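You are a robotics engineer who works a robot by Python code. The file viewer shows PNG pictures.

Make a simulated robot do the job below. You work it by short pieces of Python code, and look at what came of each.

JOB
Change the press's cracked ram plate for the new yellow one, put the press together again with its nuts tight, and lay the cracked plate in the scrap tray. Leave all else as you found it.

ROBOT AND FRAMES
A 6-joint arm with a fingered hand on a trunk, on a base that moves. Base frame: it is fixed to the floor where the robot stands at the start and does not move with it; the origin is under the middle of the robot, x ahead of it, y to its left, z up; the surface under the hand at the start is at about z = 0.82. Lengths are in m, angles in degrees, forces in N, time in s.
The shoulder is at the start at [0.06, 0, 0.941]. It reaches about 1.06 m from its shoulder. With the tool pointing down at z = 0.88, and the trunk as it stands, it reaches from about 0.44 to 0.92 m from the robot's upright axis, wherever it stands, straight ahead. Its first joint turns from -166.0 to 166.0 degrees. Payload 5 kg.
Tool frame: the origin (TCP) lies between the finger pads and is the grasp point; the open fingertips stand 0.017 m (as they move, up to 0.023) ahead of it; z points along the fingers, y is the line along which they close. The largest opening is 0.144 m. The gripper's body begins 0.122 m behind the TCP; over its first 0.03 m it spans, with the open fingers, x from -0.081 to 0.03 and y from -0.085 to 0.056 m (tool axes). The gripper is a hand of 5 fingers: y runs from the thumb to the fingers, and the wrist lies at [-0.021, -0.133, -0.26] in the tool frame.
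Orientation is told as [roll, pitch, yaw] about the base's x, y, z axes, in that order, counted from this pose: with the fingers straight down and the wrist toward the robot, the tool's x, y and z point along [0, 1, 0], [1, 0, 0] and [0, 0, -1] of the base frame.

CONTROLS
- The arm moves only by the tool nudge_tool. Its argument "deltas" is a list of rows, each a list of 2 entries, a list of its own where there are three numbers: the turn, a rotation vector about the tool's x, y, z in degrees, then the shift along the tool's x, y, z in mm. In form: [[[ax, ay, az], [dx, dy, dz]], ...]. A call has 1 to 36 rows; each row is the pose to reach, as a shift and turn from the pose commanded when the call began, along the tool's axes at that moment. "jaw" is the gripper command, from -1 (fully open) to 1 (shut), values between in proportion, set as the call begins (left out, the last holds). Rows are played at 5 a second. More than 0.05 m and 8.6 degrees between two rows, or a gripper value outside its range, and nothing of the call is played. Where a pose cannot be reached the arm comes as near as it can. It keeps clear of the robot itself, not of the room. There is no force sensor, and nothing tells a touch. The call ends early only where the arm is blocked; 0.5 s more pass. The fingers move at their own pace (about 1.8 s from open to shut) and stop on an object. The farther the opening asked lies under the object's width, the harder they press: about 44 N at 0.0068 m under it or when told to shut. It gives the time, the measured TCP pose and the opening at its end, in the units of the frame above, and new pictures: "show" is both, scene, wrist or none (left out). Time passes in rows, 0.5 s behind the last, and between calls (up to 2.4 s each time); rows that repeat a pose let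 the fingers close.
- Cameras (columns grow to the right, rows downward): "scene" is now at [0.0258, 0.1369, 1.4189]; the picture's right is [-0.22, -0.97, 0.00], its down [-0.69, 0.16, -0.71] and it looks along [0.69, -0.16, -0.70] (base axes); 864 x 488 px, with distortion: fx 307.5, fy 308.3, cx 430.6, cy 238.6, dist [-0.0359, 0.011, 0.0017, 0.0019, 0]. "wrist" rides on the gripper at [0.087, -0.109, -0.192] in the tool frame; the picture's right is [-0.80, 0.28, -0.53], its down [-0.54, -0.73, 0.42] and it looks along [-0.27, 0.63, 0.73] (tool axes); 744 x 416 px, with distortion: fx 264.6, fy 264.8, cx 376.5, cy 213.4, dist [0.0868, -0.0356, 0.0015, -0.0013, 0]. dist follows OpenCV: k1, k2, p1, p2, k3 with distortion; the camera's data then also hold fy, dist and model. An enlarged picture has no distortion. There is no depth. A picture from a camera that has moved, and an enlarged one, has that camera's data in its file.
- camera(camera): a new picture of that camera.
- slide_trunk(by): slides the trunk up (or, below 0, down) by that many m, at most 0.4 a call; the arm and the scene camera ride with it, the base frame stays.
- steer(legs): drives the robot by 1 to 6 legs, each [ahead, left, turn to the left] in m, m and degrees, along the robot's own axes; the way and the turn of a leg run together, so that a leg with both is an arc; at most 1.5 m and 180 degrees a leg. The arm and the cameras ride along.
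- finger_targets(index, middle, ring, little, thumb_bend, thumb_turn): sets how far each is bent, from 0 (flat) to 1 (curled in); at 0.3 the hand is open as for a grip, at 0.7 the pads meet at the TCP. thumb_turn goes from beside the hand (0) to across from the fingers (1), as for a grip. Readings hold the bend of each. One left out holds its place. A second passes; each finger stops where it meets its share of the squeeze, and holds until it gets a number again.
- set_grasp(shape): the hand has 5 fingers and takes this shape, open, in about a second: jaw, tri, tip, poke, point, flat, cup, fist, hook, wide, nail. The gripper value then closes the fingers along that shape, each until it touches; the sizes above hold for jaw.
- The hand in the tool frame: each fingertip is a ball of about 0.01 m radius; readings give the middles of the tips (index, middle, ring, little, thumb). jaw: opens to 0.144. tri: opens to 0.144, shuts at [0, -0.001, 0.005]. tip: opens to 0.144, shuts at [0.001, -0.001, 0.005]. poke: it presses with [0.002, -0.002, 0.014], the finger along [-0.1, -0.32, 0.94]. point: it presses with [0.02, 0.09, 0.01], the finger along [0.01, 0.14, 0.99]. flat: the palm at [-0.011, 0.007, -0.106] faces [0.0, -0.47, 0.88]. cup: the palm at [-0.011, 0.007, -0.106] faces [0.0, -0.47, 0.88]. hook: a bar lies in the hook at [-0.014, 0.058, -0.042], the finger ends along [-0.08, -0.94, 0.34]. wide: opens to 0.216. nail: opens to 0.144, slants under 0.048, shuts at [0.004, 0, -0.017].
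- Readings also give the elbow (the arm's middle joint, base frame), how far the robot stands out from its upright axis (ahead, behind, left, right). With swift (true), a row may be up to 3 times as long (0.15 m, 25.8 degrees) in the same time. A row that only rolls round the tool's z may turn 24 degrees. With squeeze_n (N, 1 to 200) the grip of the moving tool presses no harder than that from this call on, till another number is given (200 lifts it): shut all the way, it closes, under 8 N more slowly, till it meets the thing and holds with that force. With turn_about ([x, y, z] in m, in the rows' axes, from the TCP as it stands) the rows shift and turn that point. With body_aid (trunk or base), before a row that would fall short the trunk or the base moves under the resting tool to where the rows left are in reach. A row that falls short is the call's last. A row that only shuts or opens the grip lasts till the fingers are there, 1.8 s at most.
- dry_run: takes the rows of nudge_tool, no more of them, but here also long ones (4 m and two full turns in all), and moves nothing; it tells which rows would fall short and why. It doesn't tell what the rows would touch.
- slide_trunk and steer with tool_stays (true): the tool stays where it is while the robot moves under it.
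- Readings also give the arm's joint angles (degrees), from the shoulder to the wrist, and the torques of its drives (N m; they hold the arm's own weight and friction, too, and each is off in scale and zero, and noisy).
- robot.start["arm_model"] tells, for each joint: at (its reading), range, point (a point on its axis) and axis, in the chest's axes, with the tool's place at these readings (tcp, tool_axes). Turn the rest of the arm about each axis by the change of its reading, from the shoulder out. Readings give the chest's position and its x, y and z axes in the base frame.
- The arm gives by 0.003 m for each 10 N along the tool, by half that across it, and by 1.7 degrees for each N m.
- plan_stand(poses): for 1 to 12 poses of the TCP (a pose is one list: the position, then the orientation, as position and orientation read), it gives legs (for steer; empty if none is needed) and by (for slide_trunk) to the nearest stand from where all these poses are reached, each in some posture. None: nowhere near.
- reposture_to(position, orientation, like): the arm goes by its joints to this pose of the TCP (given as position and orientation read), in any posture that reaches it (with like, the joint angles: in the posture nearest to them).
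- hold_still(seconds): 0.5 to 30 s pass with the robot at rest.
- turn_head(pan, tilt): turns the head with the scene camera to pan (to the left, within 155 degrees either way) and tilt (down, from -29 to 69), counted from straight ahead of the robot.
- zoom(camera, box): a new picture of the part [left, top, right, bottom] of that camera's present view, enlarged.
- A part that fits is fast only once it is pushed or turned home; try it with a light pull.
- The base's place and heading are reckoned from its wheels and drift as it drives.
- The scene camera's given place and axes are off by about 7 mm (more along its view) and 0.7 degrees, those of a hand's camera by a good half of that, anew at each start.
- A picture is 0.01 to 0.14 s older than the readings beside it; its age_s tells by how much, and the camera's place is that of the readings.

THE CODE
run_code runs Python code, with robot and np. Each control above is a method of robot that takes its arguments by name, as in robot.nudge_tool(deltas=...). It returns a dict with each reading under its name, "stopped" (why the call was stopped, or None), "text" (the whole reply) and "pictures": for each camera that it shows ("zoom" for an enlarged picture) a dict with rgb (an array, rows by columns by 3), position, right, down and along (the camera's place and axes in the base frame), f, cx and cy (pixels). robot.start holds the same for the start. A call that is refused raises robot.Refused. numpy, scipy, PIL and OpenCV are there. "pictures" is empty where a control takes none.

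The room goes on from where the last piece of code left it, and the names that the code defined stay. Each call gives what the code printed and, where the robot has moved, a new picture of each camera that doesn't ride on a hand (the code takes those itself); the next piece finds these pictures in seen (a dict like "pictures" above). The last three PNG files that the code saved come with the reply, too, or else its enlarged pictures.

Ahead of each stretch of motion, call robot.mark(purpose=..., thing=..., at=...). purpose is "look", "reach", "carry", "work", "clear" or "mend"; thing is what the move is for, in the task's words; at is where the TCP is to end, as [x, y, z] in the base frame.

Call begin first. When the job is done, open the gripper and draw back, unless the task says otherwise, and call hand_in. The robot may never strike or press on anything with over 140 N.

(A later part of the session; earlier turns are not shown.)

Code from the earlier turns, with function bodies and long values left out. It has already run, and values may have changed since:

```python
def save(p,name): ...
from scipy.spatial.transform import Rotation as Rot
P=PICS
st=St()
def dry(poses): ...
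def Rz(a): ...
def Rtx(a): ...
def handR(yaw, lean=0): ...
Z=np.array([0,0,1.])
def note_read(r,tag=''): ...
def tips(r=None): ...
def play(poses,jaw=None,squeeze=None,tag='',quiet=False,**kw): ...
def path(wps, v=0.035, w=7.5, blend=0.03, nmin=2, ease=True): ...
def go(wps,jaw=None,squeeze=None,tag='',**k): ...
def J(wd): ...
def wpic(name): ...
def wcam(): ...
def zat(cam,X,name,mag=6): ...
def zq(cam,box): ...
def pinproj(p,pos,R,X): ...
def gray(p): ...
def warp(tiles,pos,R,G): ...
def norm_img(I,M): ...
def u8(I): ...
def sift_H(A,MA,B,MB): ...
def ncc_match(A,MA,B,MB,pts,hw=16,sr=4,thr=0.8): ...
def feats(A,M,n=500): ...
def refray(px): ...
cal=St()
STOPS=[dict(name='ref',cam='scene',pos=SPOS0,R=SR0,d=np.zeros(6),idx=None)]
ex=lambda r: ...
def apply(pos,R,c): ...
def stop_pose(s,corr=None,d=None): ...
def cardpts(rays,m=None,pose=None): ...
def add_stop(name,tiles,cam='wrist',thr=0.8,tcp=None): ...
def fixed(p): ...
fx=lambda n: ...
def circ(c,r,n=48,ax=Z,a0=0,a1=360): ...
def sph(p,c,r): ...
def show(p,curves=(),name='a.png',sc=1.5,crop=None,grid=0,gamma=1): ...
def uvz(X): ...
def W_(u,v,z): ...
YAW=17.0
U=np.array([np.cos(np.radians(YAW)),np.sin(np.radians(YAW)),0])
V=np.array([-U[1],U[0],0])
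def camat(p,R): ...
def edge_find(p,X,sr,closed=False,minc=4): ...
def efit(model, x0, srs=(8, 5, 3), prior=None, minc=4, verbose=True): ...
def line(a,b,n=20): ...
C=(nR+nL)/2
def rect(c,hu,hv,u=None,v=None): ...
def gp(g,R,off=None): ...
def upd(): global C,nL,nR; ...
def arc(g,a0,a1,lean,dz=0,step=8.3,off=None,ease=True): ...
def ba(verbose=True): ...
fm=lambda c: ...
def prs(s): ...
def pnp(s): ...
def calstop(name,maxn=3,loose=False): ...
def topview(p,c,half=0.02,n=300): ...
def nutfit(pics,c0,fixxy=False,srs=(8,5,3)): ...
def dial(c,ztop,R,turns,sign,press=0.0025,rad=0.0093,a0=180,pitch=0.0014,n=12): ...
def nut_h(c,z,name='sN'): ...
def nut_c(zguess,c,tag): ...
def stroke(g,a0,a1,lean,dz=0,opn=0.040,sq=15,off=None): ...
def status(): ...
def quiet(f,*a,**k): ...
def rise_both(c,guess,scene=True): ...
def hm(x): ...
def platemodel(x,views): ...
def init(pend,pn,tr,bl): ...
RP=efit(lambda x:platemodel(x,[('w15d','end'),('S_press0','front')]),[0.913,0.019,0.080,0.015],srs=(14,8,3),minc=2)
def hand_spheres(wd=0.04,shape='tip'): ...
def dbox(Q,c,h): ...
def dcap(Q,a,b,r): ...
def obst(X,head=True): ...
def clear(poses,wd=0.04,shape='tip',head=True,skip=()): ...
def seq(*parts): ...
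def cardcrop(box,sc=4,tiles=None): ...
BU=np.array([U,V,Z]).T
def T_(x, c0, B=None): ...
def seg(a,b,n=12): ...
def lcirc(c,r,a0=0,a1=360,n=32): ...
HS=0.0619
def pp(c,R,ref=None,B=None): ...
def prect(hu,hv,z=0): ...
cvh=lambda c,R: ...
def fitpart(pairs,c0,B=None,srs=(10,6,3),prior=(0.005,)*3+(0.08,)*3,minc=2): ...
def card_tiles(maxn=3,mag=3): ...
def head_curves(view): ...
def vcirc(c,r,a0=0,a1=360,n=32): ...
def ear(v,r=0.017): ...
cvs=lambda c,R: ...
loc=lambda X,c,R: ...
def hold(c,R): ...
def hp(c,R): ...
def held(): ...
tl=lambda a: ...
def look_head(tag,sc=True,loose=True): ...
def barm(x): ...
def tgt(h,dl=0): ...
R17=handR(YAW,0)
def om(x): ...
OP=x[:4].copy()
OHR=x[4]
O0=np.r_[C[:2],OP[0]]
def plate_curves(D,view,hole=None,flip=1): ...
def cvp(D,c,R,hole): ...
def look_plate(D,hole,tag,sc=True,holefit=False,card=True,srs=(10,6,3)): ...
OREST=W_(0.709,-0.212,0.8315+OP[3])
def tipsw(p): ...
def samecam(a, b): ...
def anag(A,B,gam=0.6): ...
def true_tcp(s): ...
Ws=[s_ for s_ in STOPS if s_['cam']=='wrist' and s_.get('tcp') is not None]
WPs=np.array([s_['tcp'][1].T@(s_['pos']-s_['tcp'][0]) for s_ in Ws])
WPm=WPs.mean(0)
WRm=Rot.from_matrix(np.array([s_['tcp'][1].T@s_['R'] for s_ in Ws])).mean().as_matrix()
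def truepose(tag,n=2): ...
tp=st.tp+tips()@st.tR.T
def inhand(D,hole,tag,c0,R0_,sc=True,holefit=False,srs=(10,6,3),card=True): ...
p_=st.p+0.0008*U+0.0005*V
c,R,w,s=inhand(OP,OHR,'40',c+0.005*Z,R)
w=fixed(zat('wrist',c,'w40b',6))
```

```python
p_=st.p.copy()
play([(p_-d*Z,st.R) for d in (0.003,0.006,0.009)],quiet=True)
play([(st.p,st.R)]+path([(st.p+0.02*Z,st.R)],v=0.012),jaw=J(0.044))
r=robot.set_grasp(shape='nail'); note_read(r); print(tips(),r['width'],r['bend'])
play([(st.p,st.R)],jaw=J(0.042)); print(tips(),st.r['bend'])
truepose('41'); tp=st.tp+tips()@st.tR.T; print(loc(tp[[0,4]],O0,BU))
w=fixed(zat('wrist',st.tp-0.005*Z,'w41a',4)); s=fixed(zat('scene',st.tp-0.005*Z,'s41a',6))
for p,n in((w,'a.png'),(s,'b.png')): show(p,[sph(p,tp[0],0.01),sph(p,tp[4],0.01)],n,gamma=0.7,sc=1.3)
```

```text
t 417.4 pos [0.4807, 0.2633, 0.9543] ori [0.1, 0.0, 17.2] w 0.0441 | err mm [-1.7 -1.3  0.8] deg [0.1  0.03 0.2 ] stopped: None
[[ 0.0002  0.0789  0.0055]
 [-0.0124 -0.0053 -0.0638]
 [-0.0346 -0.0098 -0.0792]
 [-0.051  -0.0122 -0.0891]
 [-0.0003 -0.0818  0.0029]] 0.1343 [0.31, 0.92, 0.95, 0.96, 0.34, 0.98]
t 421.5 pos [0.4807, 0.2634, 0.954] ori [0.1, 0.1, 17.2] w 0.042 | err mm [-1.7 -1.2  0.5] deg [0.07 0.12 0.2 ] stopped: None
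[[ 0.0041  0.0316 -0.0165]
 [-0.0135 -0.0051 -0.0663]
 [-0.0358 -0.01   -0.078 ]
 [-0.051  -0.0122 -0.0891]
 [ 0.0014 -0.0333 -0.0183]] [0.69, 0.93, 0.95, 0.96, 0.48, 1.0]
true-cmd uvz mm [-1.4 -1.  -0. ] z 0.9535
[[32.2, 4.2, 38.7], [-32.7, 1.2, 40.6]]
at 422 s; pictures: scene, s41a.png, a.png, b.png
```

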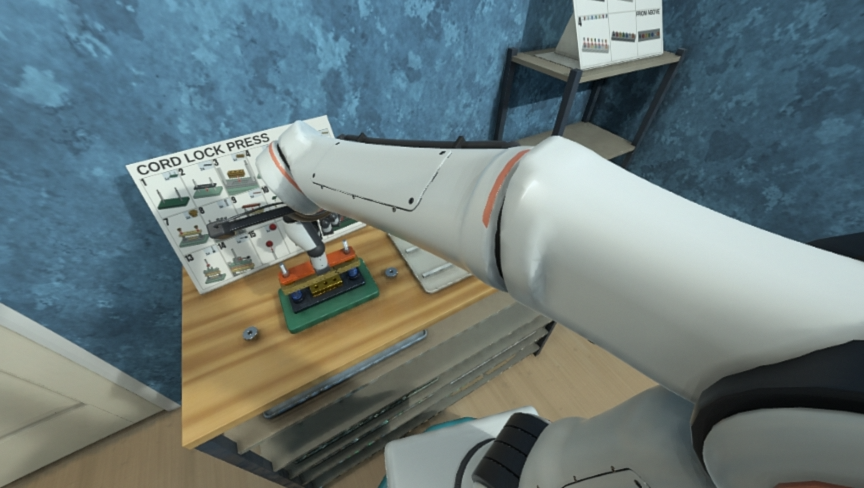

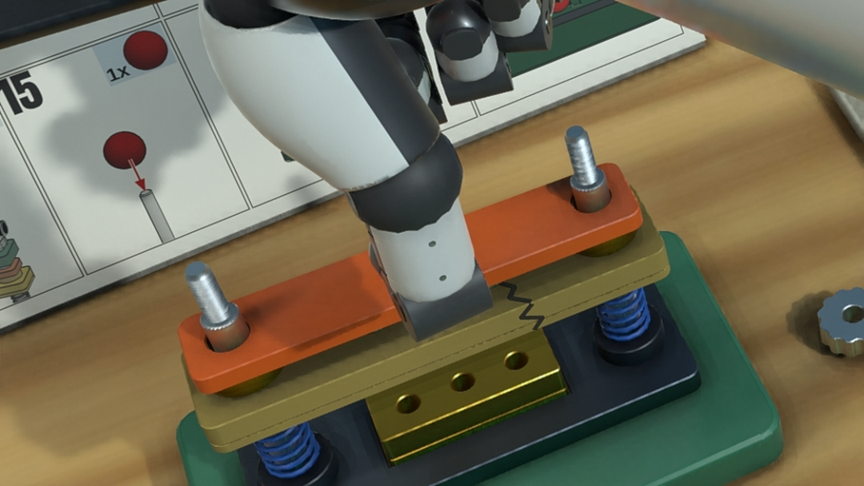

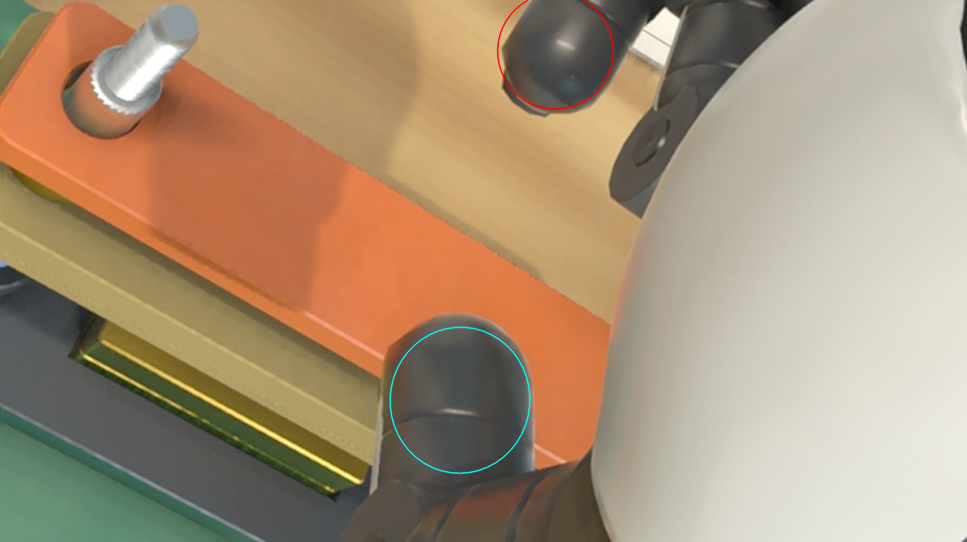

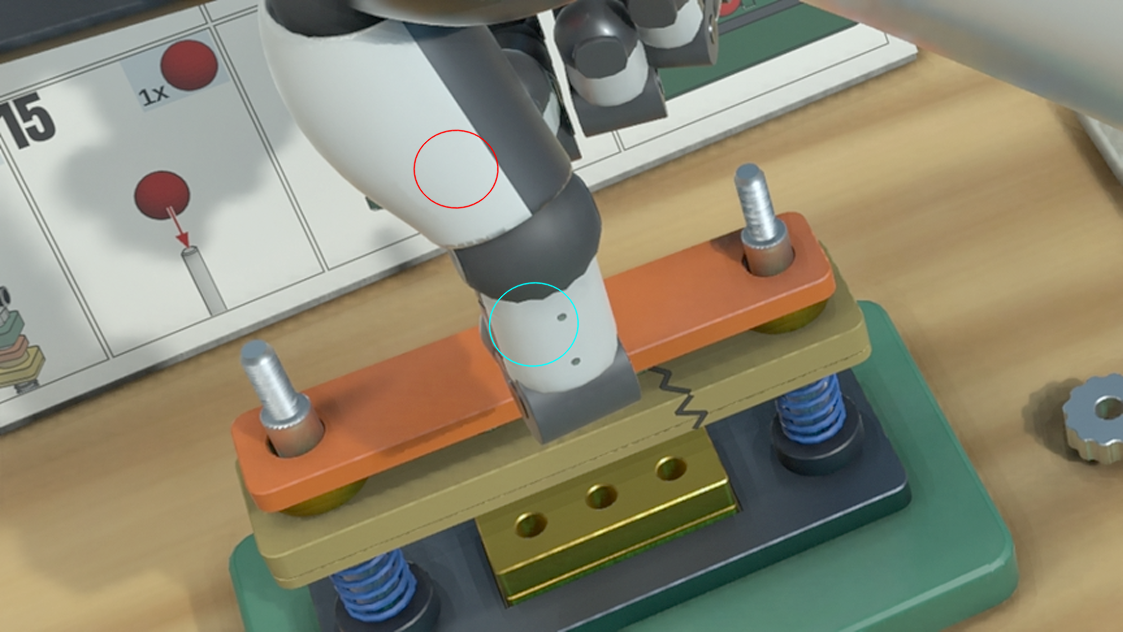

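```python
ON=np.array([0.003,-0.0005,-0.0165])
robot.mark(purpose='reach',thing='orange plate of the press',at=[float(x) for x in gp(np.r_[C[:2],0.9315],R17,ON)[0]])
BIAS=0.0012*U+0.001*V
gO=np.r_[C[:2],0.9315]+BIAS
go([gp(gO+0.015*Z,R17,ON),gp(gO,R17,ON)],v=0.012,blend=0.005)
truepose('42'); tp=st.tp+tips()@st.tR.T; print(loc(tp[[0,4]],O0,BU))
play([(st.p,st.R)],jaw=1,squeeze=10)
def inhand(D,hole,tag,c0,R0_,sc=True,holefit=False,srs=(10,6,3),card=True,ti=(0,4)):
    if card: truepose(tag)
    else: st.tp,st.tR=st.mp.copy(),st.mR.copy()
    w=fixed(zat('wrist',c0+0.035*R0_[:,1],'w'+tag+'a',3.5)); prs_=[(w,plate_curves(D,'w',hole if holefit else None))]; s=None
    if sc: s=fixed(zat('scene',c0,'s'+tag+'a',6)); prs_.append((s,plate_curves(D,'s',hole if holefit else None)))
    c,R=fitpart(prs_,c0,R0_,srs=srs); st.oc=st.tR.T@(c-st.tp); st.oR=st.tR.T@R
    tp=st.tp+tips()@st.tR.T; print('tips on part',loc(tp[list(ti)],c,R)); return c,R,w,s
c,R,w,s=inhand(OP,OHR,'43',O0,BU); pp(c,R,O0)
w=fixed(zat('wrist',c,'w43b',6))
```

```text
t 423.1 pos [0.482, 0.2621, 0.9139] ori [0.1, 0.1, 17.2] w 0.0421 | err mm [-0.9  0.5 -1.1] deg [0.07 0.12 0.2 ] stopped: None
true-cmd uvz mm [-1.9 -0.4 -0.3] z 0.9147
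[[31.5, 1.8, -0.1], [-33.4, -1.2, 1.8]]
t 424.8 pos [0.4824, 0.2621, 0.914] ori [0.1, 0.1, 17.2] w 0.0229 | err mm [-0.5  0.5 -1. ] deg [0.07 0.12 0.2 ] stopped: None
true-cmd uvz mm [-1.4 -0.6 -0.2] z 0.9148
fit: n 162 med|res| 0.12
tips on part [[20.5, 0.4, 0.9], [-19.8, 1.3, 2.1]]
pos uvz [-0.0006  0.0005 -0.0001] tilt about u,v,z deg [-0.09  0.27 -0.06]
at 425 s; pictures: scene, w43a.png, s43a.png, w43b.png
```

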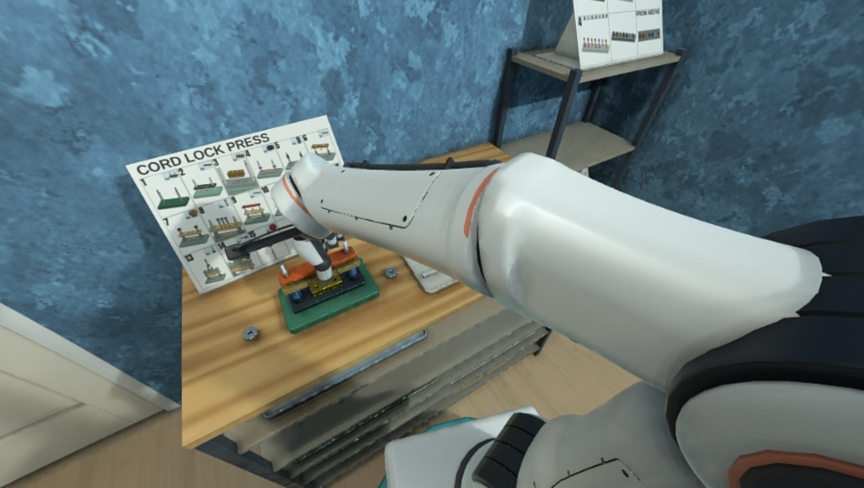

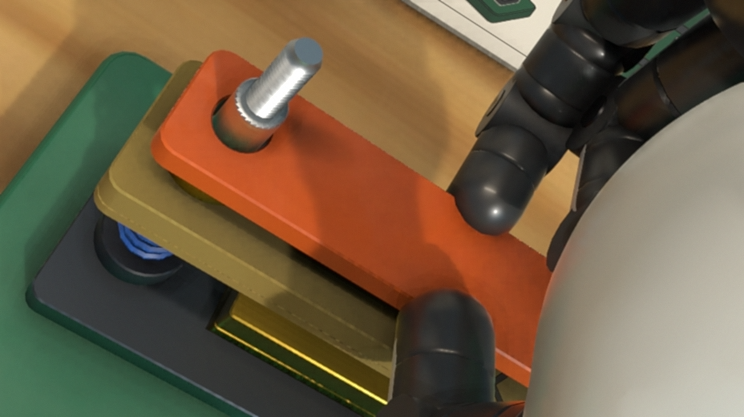

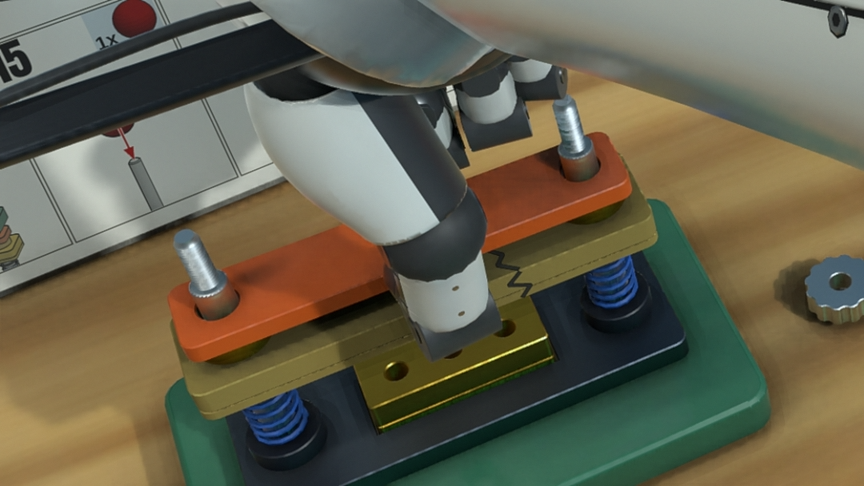

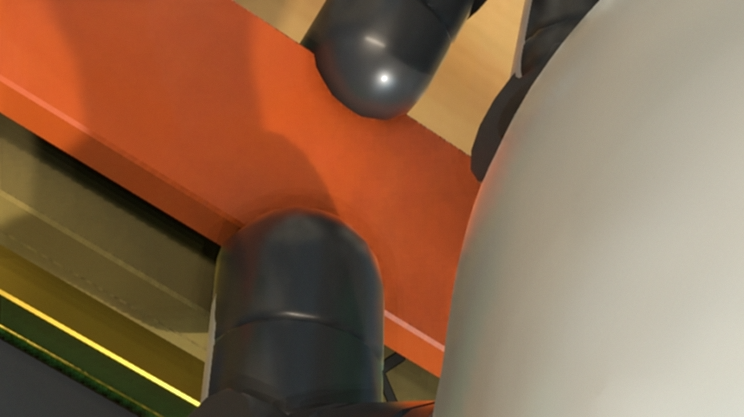

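```python
robot.mark(purpose='carry',thing='orange plate of the press',at=[float(x) for x in hp(OREST,Rz(90)@BU)[0]])
p_=st.p+0.0005*U
play([(p_+d*Z,st.R) for d in (0.0015,0.003,0.005,0.007,0.009)]); print(st.r['joint torques'])
c,R,w,s=inhand(OP,OHR,'44',O0+0.006*Z,BU,srs=(16,10,6,3)); pp(c,R,O0)
show(s,cvp(OP,c,R,OHR),'b.png',gamma=0.8,sc=1.0); w=fixed(zat('wrist',c,'w44b',6))
```

```text
t 426.3 pos [0.4828, 0.2621, 0.9234] ori [0.1, 0.1, 17.2] w 0.018 | err mm [-0.6  0.3 -0.6] deg [0.07 0.12 0.2 ] stopped: None
[-0.57, -22.3, 0.25, -27.18, -0.62, -1.55, 0.07]
true-cmd uvz mm [-1.7 -0.6 -0.9] z 0.9231
fit: n 162 med|res| 0.12
tips on part [[19.4, 0.8, 0.1], [-19.6, 0.1, 3.4]]
pos uvz [-0.0009  0.0003  0.0071] tilt about u,v,z deg [-0.4  -0.07 -0.02]
at 426 s; pictures: scene, s44a.png, b.png, w44b.png
```

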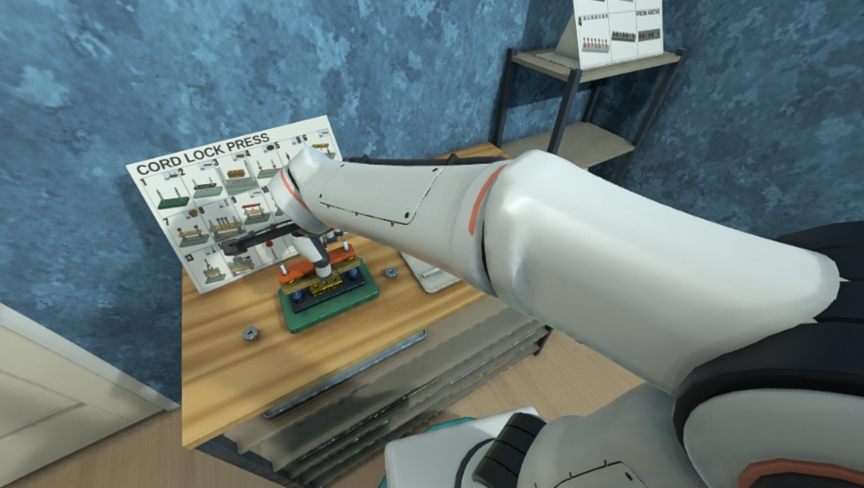

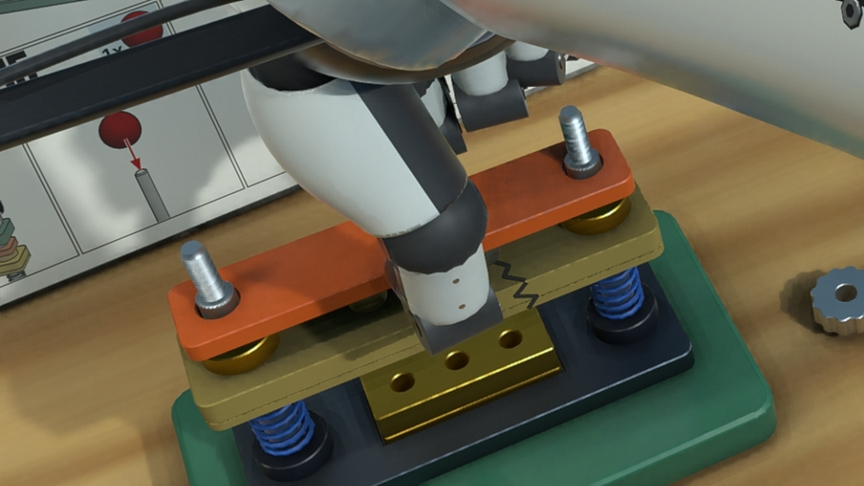

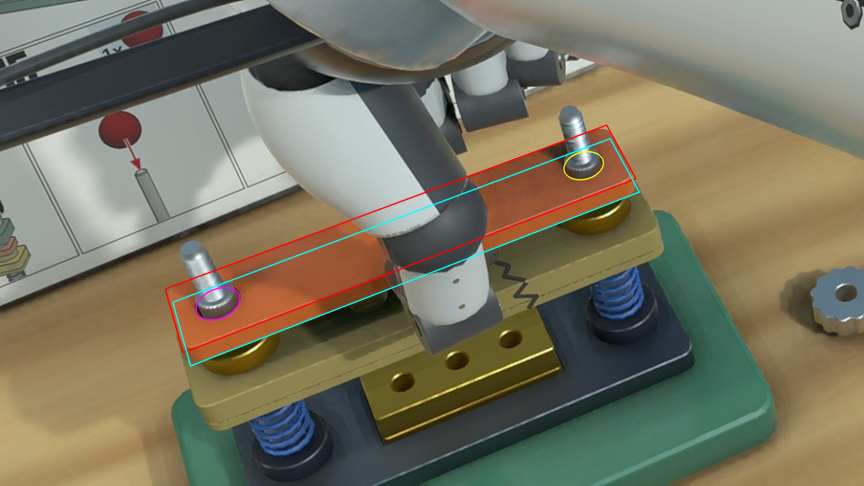

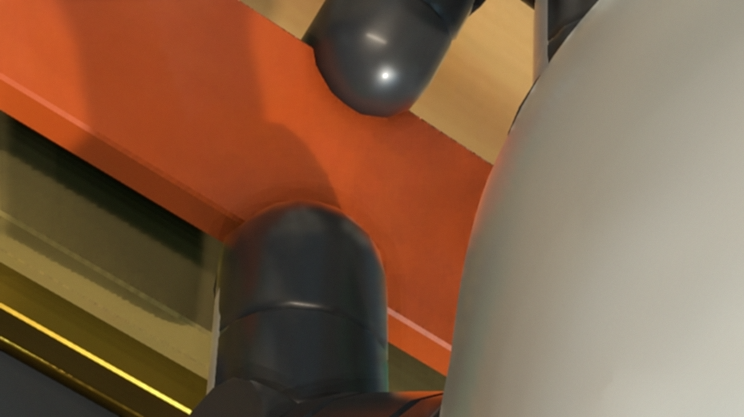

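```python
OREST=W_(0.518,-0.198,0.8315+OP[3]); B107=Rz(90)@BU
robot.mark(purpose='carry',thing='orange plate of the press',at=[float(x) for x in hp(OREST,B107)[0]])
p_=st.p+0.0008*U; c0=c.copy(); t0=st.tp.copy()
play([(p_+d*Z,st.R) for d in (0.003,0.008,0.015,0.023,0.030)])
c,R,w,s=inhand(OP,OHR,'45',c0+0.03*Z,BU,srs=(16,10,6,3)); pp(c,R,O0); print(st.oc)
ok=abs(st.oc[2]+0.0)<0.03 and c[2]-O0[2]>0.033 and np.degrees(Rot.from_matrix(R@BU.T).magnitude())<2.5
if ok:
    wps=[hp(c+0.022*Z,BU),hp(c+0.03*Z-0.06*V,Rz(12)@BU),hp(W_(0.52,-0.12,0.96),Rz(70)@BU),hp(OREST+0.05*Z,B107),hp(OREST+0.014*Z,B107)]
    rows=path(wps,v=0.022,w=6,blend=0.02); d=dry(rows); print(len(rows),d[:60]); assert d.startswith('every')
    play(rows); c,R=held()
    w=fixed(zat('wrist',c,'w46a',2)); s=fixed(zat('scene',c,'s46a',5))
    rl=[line(W_(u,-0.097,0.8315),W_(u,-0.241,0.8315)) for u in (0.5627,0.4738)]
    show(w,cvp(OP,c,R,OHR)+rl,'a.png',gamma=0.8,sc=1.3); show(s,cvp(OP,c,R,OHR)+rl,'b.png',gamma=0.8,sc=1.2)
```

```text
t 427.6 pos [0.4831, 0.262, 0.9534] ori [0.1, 0.0, 17.2] w 0.0181 | err mm [-1.1 -0.  -0.6] deg [0.1  0.03 0.2 ] stopped: None
true-cmd uvz mm [-1.7 -0.7 -0.1] z 0.9539
fit: n 162 med|res| 0.15
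tips on part [[19.3, 0.8, 0.6], [-19.8, 0.1, 4.1]]
pos uvz [0.0002 0.0003 0.0373] tilt about u,v,z deg [-0.33 -0.36  0.12]
[ 0.003  -0.0012 -0.0147]
22 every row is in reach
fingertips at the last pose, as now be
t 433.1 pos [0.5556, -0.0359, 0.8374] ori [0.4, 0.2, 106.7] w 0.0181 | err mm [-0.1  0.1 -0.3] deg [ 0.21  0.06 -0.48] stopped: None
at 433 s; pictures: scene, s46a.png, a.png, b.png
```

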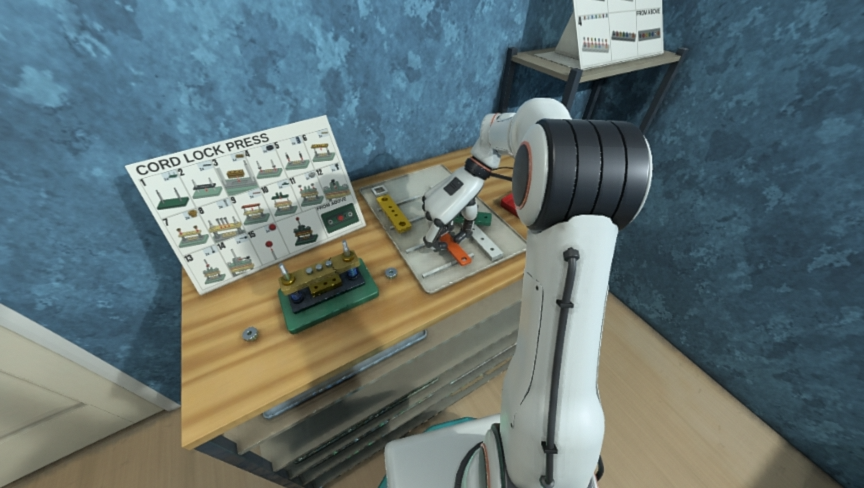

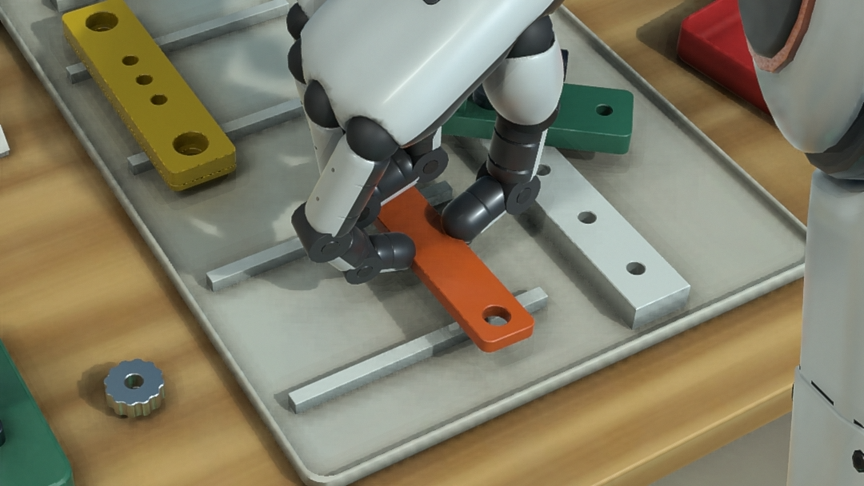

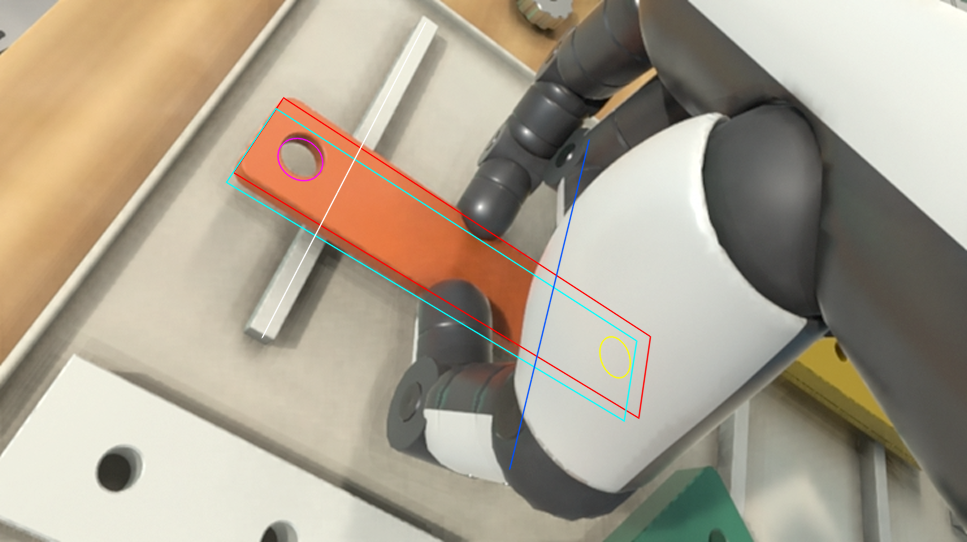

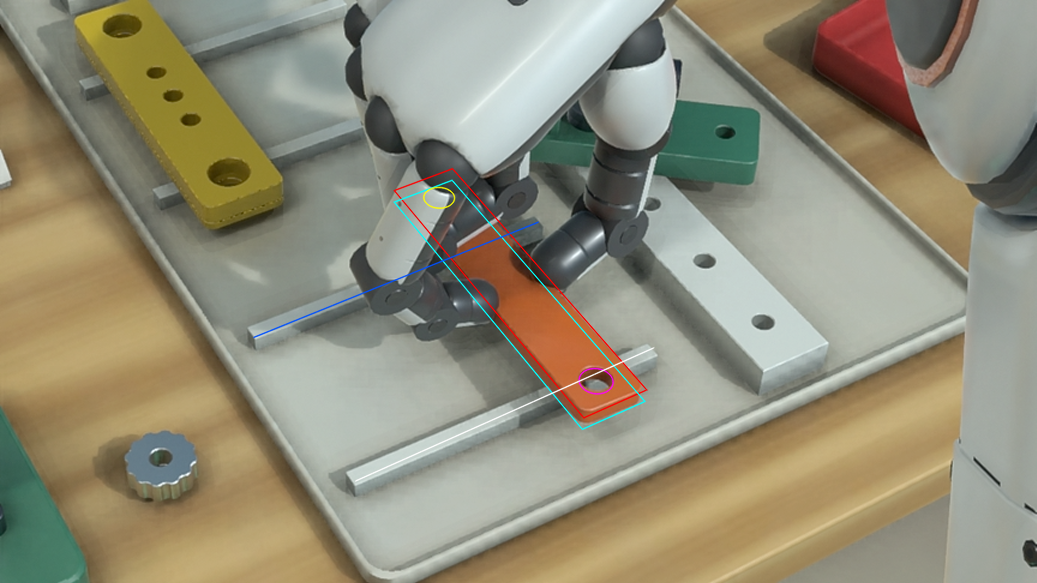

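```python
zat('scene',np.r_[C[:2],0.915],'s46p',6)
p_=st.p.copy(); play([(p_-d*Z,st.R) for d in (0.005,0.010,0.013,0.015)]); print(st.r['joint torques'])
robot.mark(purpose='clear',thing='orange plate of the press',at=[float(x) for x in st.p+0.04*Z])
ORTCP=(st.p.copy(),st.R.copy())
play([(st.p,st.R)]+path([(st.p+0.04*Z,st.R)],v=0.02),jaw=J(0.042))
w=fixed(zat('wrist',OREST+0.02*B107[:,1],'w47a',2.6)); s=fixed(zat('scene',OREST,'s47a',6))
def near_curves(D,hole):
    hu,hv,th=D[1:4]; e=hu-0.006
    return [seg([-hu,0.03,0],[-hu,hv-0.008,0]),seg([hu,0.03,0],[hu,hv-0.008,0]),seg([-e,hv,0],[e,hv,0]),seg([-e,hv,-th],[e,hv,-th]),lcirc([0,HS,0],hole)]
c,R=fitpart([(w,near_curves(OP,OHR)),(s,near_curves(OP,OHR))],OREST,B107); pp(c,Rz(-90)@R); ORANGE=(c.copy(),R.copy())
show(w,cvp(OP,c,R,OHR),'a.png',gamma=0.8,sc=1.2); save(P['s46p'],'b.png')
```

```text
t 434.4 pos [0.5569, -0.0366, 0.8245] ori [0.5, 0.3, 107.3] w 0.0183 | err mm [ 1.2 -0.6  1.8] deg [0.09 0.13 0.12] stopped: None
[-0.69, -34.95, 0.24, -18.47, 2.24, 1.33, -0.1]
t 437.1 pos [0.5559, -0.0372, 0.8618] ori [0.6, 0.2, 107.3] w 0.0409 | err mm [ 0.2 -1.2 -0.9] deg [0.15 0.25 0.12] stopped: None
fit: n 166 med|res| 0.26
pos uvz [ 0.5178 -0.1983  0.8381] tilt about u,v,z deg [ 0.91 -0.16  0.01]
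at 437 s; pictures: scene, s47a.png, a.png, b.png
```

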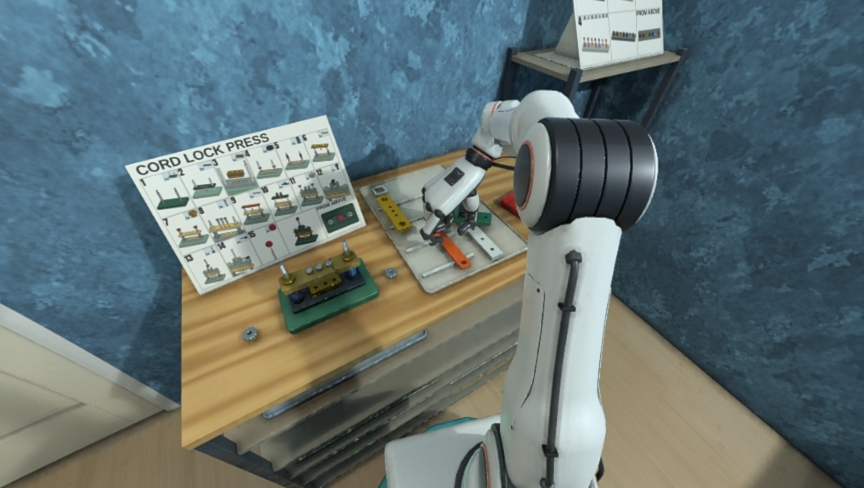

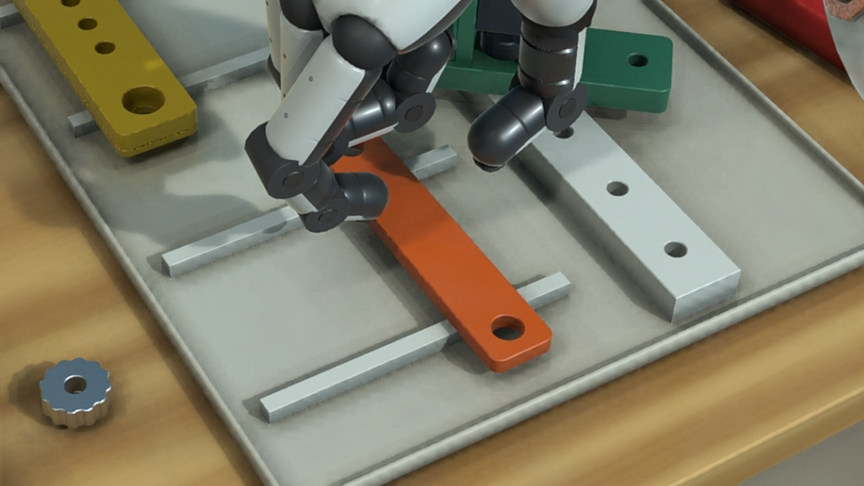

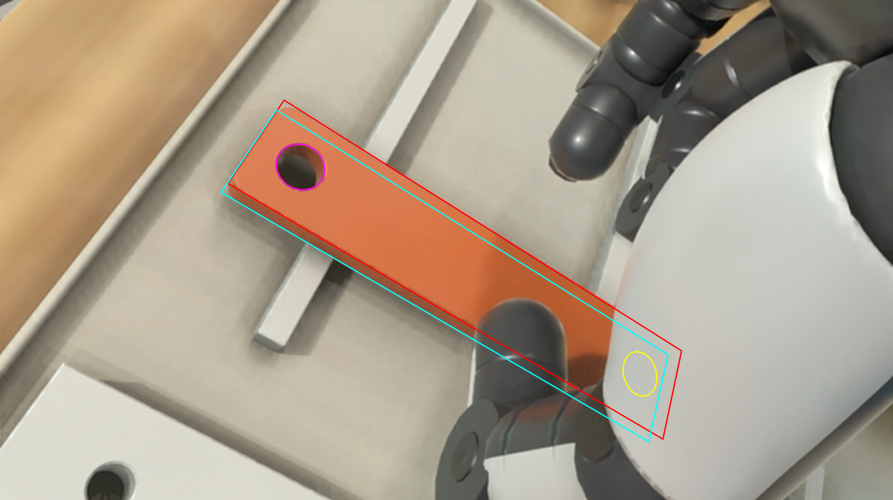

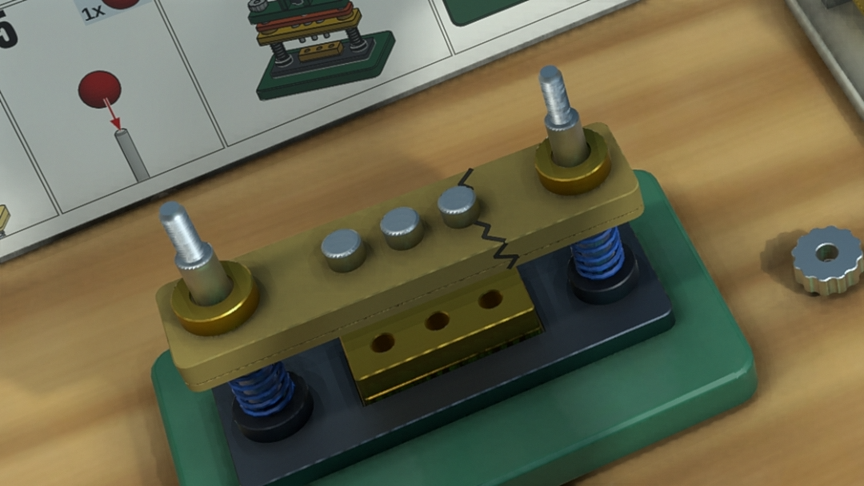

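```python
OT=np.array([0,0,0.005]); RP0=np.r_[C[:2],RP[0]]
gR=RP0-0.0078*Z+BIAS
robot.mark(purpose='reach',thing='cracked ram plate',at=[float(x) for x in gp(gR,R17,OT)[0]])
go([gp(W_(0.52,-0.17,0.95),handR(YAW+75,0),OT),gp(W_(0.53,0.0,1.0),handR(YAW+30,0),OT),gp(gR+0.07*Z,R17,OT)])
r=robot.set_grasp(shape='tri'); note_read(r)
calstop('w48'); upd(); RP0=np.r_[C[:2],RP[0]]
w=fixed(zat('wrist',RP0+0.01*V,'w48a',2.8)); s=fx('s46p')
def rm(x):
    zt,hu,hv,th,du,dv=x; c=np.r_[C[:2],zt]+du*U+dv*V; W=lambda k:c+k@BU.T; out=[]
    out+=[(w,W(k)) for k in (seg([-hu,-0.03,0],[-hu,0.068,0]),seg([-hu,-0.03,-th],[-hu,0.068,-th]),seg([hu,-0.03,0],[hu,0.05,0]),seg([-0.012,hv,0],[0.012,hv,0]))]
    out+=[(s,W(k)) for k in (seg([-hu,-0.068,0],[-hu,0.068,0],24),seg([-hu,-0.068,-th],[-hu,0.068,-th],24),seg([hu,-0.05,0],[hu,0.05,0]),seg([-0.012,hv,0],[0.012,hv,0]),seg([-0.012,-hv,0],[0.012,-hv,0]))]
    return out
x=efit(rm,np.r_[RP,0,0],srs=(6,3),minc=2); print(x); RP=x[:4].copy(); RPc=np.r_[C[:2],x[0]]+x[4]*U+x[5]*V
def bm(x):
    zt,ro,ri,u1,v1,u2,v2,zp,rp,pu,pv,ps=x; out=[]
    for p in (w,s):
        c=np.r_[C[:2],zt]+u1*U+(HS+v1)*V; out+=[(p,circ(c,ro,24,a0=100,a1=280)),(p,circ(c,ri,20,a0=110,a1=250)),(p,circ(np.r_[c[:2],RP[0]],ro,20,a0=110,a1=250))]
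        out+=[(p,circ(np.r_[C[:2],zp]+pu*U+(pv+k*ps)*V,rp,20)) for k in (-1,0,1)]
    c=np.r_[C[:2],zt]+u2*U+(-HS+v2)*V; out+=[(s,circ(c,ro,24,a0=100,a1=280)),(s,circ(c,ri,20,a0=110,a1=250))]
    return out
xb=efit(bm,[0.9235,0.0122,0.0068,0,0,0,0,0.9235,0.0058,0,0,0.0198],srs=(6,4,3)); print(xb)
cv=[k for p,k in bm(xb) if p is s]+cvp(RP,RPc,BU,0.001)[:2]
show(w,cv,'a.png',gamma=0.8,sc=1.5); show(s,cv,'b.png',gamma=0.8,sc=1.4)
```

```text
t 441.1 pos [0.4814, 0.265, 0.9826] ori [0.0, 0.1, 17.2] w 0.041 | err mm [-0.2  0.6  0.9] deg [-0.03  0.1   0.2 ] stopped: None
w48 card pts 286
scene [ 0.13  0.34 -0.14 -0.75  6.42 20.95] sd [0.07 0.07 0.05 0.97 0.99 1.1 ]
wrist [ 0.14  0.28 -0.15  2.4   5.4  -1.62] sd [0.04 0.04 0.04 0.28 0.32 0.57]
  w45 [ 0.05  0.02  0.03  1.41 -0.6  -0.34] rms px 0.07 loose
  w48 [ 0.    0.01 -0.01  0.1   0.31 -0.49] rms px 0.1 
nR [0.4988 0.2039 0.9705] nL [0.4626 0.3223 0.9702] 0.12384176105763388 16.993596502650618
fit: n 131 med|res| 0.13
[ 0.9142  0.02    0.0797  0.0132 -0.0006  0.0005]
fit: n 290 med|res| 0.27
[ 0.9226  0.0129  0.0067  0.0001  0.0002  0.0003  0.0003  0.9225  0.0064 -0.0005 -0.0001  0.0199]
at 442 s; pictures: scene, w48a.png, a.png, b.png
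```

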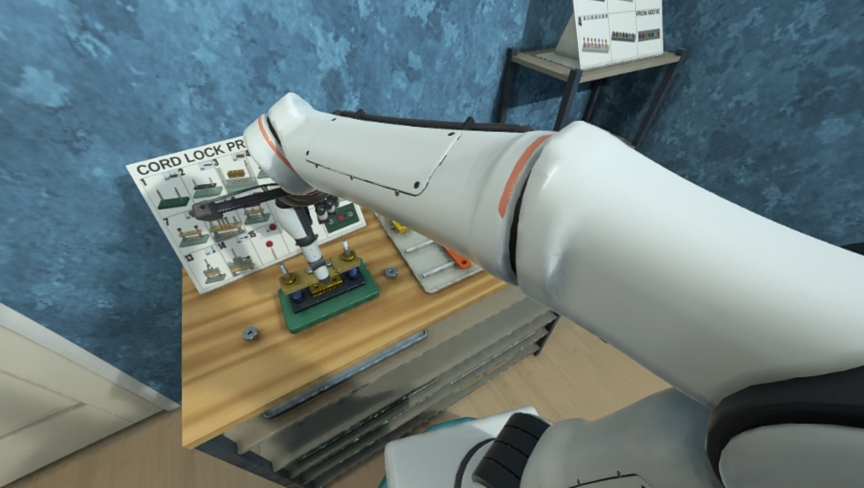

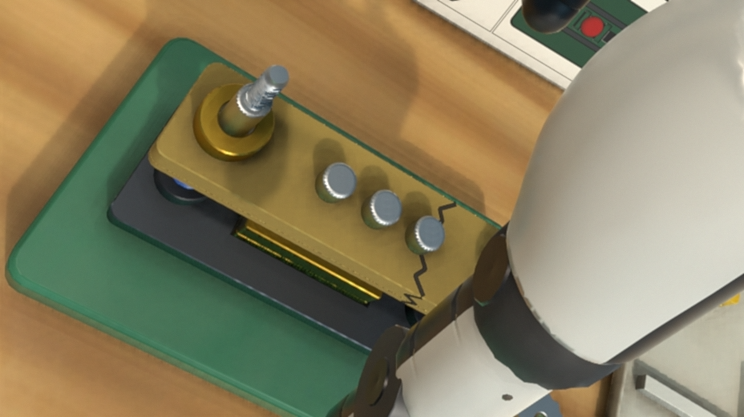

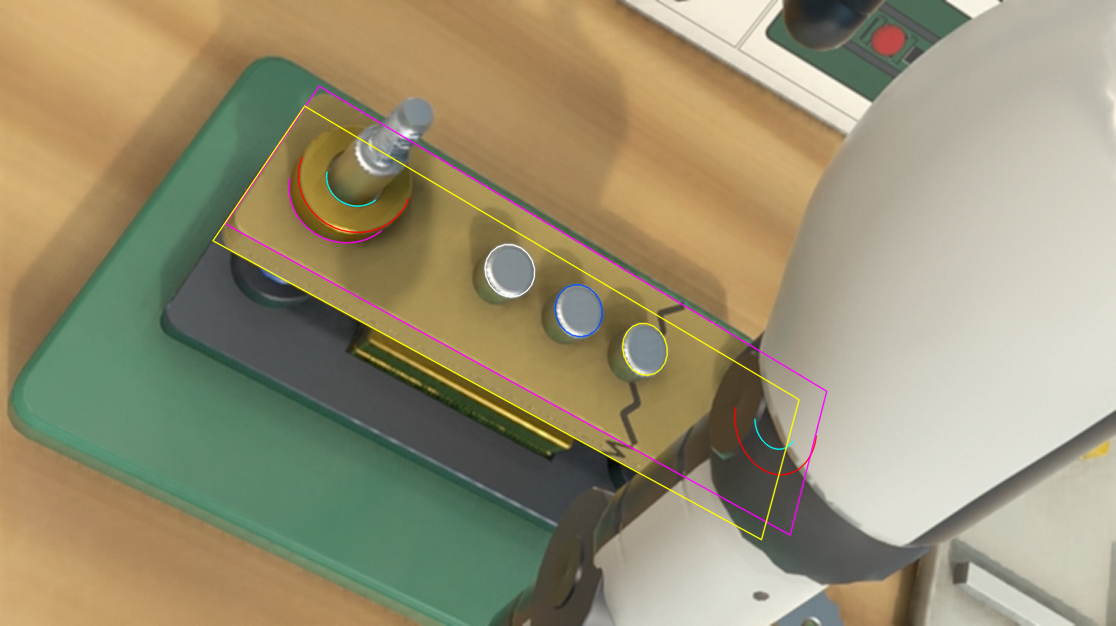

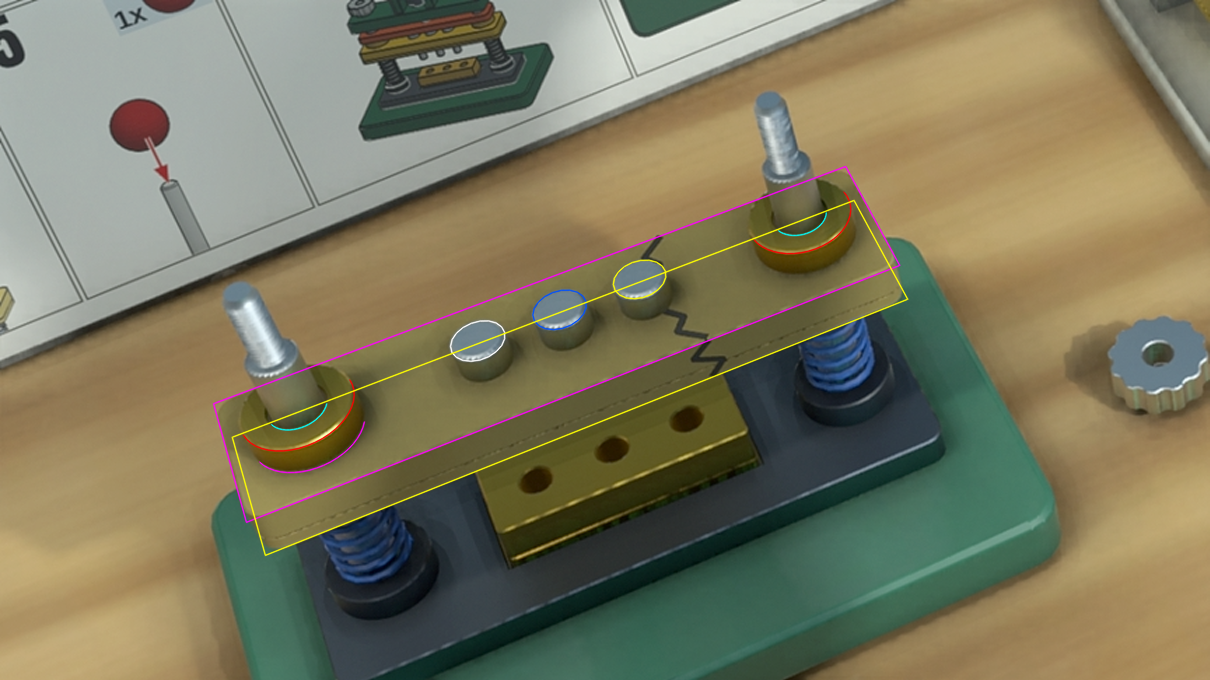

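```python
RP[3]=0.0138; RP0=RPc.copy(); BIAS=0.0013*U+0.0007*V
gR=RP0-0.0085*Z+BIAS
play(path([gp(gR+0.02*Z,R17,OT),gp(gR,R17,OT)],v=0.014,blend=0.005),jaw=J(0.056))
play([(st.p,st.R)],jaw=1,squeeze=36)
c,R,w,s=inhand(RP,0,'49',RP0,BU,ti=(0,1,4)); pp(c,R,RP0)
OLDREST=W_(0.518,-0.119,0.8312+0.0142)
robot.mark(purpose='carry',thing='cracked ram plate',at=[float(x) for x in hp(OLDREST,B107)[0]])
p_=st.p.copy(); play([(p_+d*Z,st.R) for d in (0.002,0.004,0.007,0.010,0.013)]); print(st.r['joint torques'])
c,R,w,s=inhand(RP,0,'50',RP0+0.010*Z,BU,ti=(0,1,4),srs=(16,10,6,3)); pp(c,R,RP0)
show(w,cvp(RP,c,R,0.001)[:2],'a.png',gamma=0.8,sc=1.1); show(s,cvp(RP,c,R,0.001)[:2],'b.png',gamma=0.8,sc=1.1)
```

```text
t 444.2 pos [0.4813, 0.265, 0.9111] ori [0.0, 0.1, 17.2] w 0.0558 | err mm [0.3 0.5 0.4] deg [-0.03  0.1   0.2 ] stopped: None
t 445.9 pos [0.4778, 0.2635, 0.9282] ori [0.3, -0.6, 17.1] w 0.0263 | err mm [-3.2 -1.  17.5] deg [ 0.46 -0.49  0.1 ] stopped: None
true-cmd uvz mm [-2.6 -1.9 16.1] z 0.9268
fit: n 158 med|res| 0.27
tips on part [[5.1, 8.0, 12.4], [10.2, -16.8, 13.1], [-2.8, -2.7, 19.9]]
pos uvz [ 0.002   0.0016 -0.0005] tilt about u,v,z deg [-0.26  1.54 -0.21]
t 450.0 pos [0.4781, 0.2641, 0.9392] ori [0.1, 0.3, 18.0] w 0.0 | err mm [-2.9 -0.4 15.5] deg [0.01 0.32 1.  ] stopped: None
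[0.67, -21.24, 0.47, -25.77, -0.55, -1.72, -0.01]
true-cmd uvz mm [-2.6  0.7 15.9] z 0.9396
fit: n 162 med|res| 0.22
tips on part [[-10.2, 9.1, 25.1], [-16.5, -13.2, 30.4], [21.8, 0.3, 38.6]]
pos uvz [0.0014 0.0003 0.0001] tilt about u,v,z deg [0.19 1.7  0.17]
at 450 s; pictures: scene, s50a.png, a.png, b.png
```

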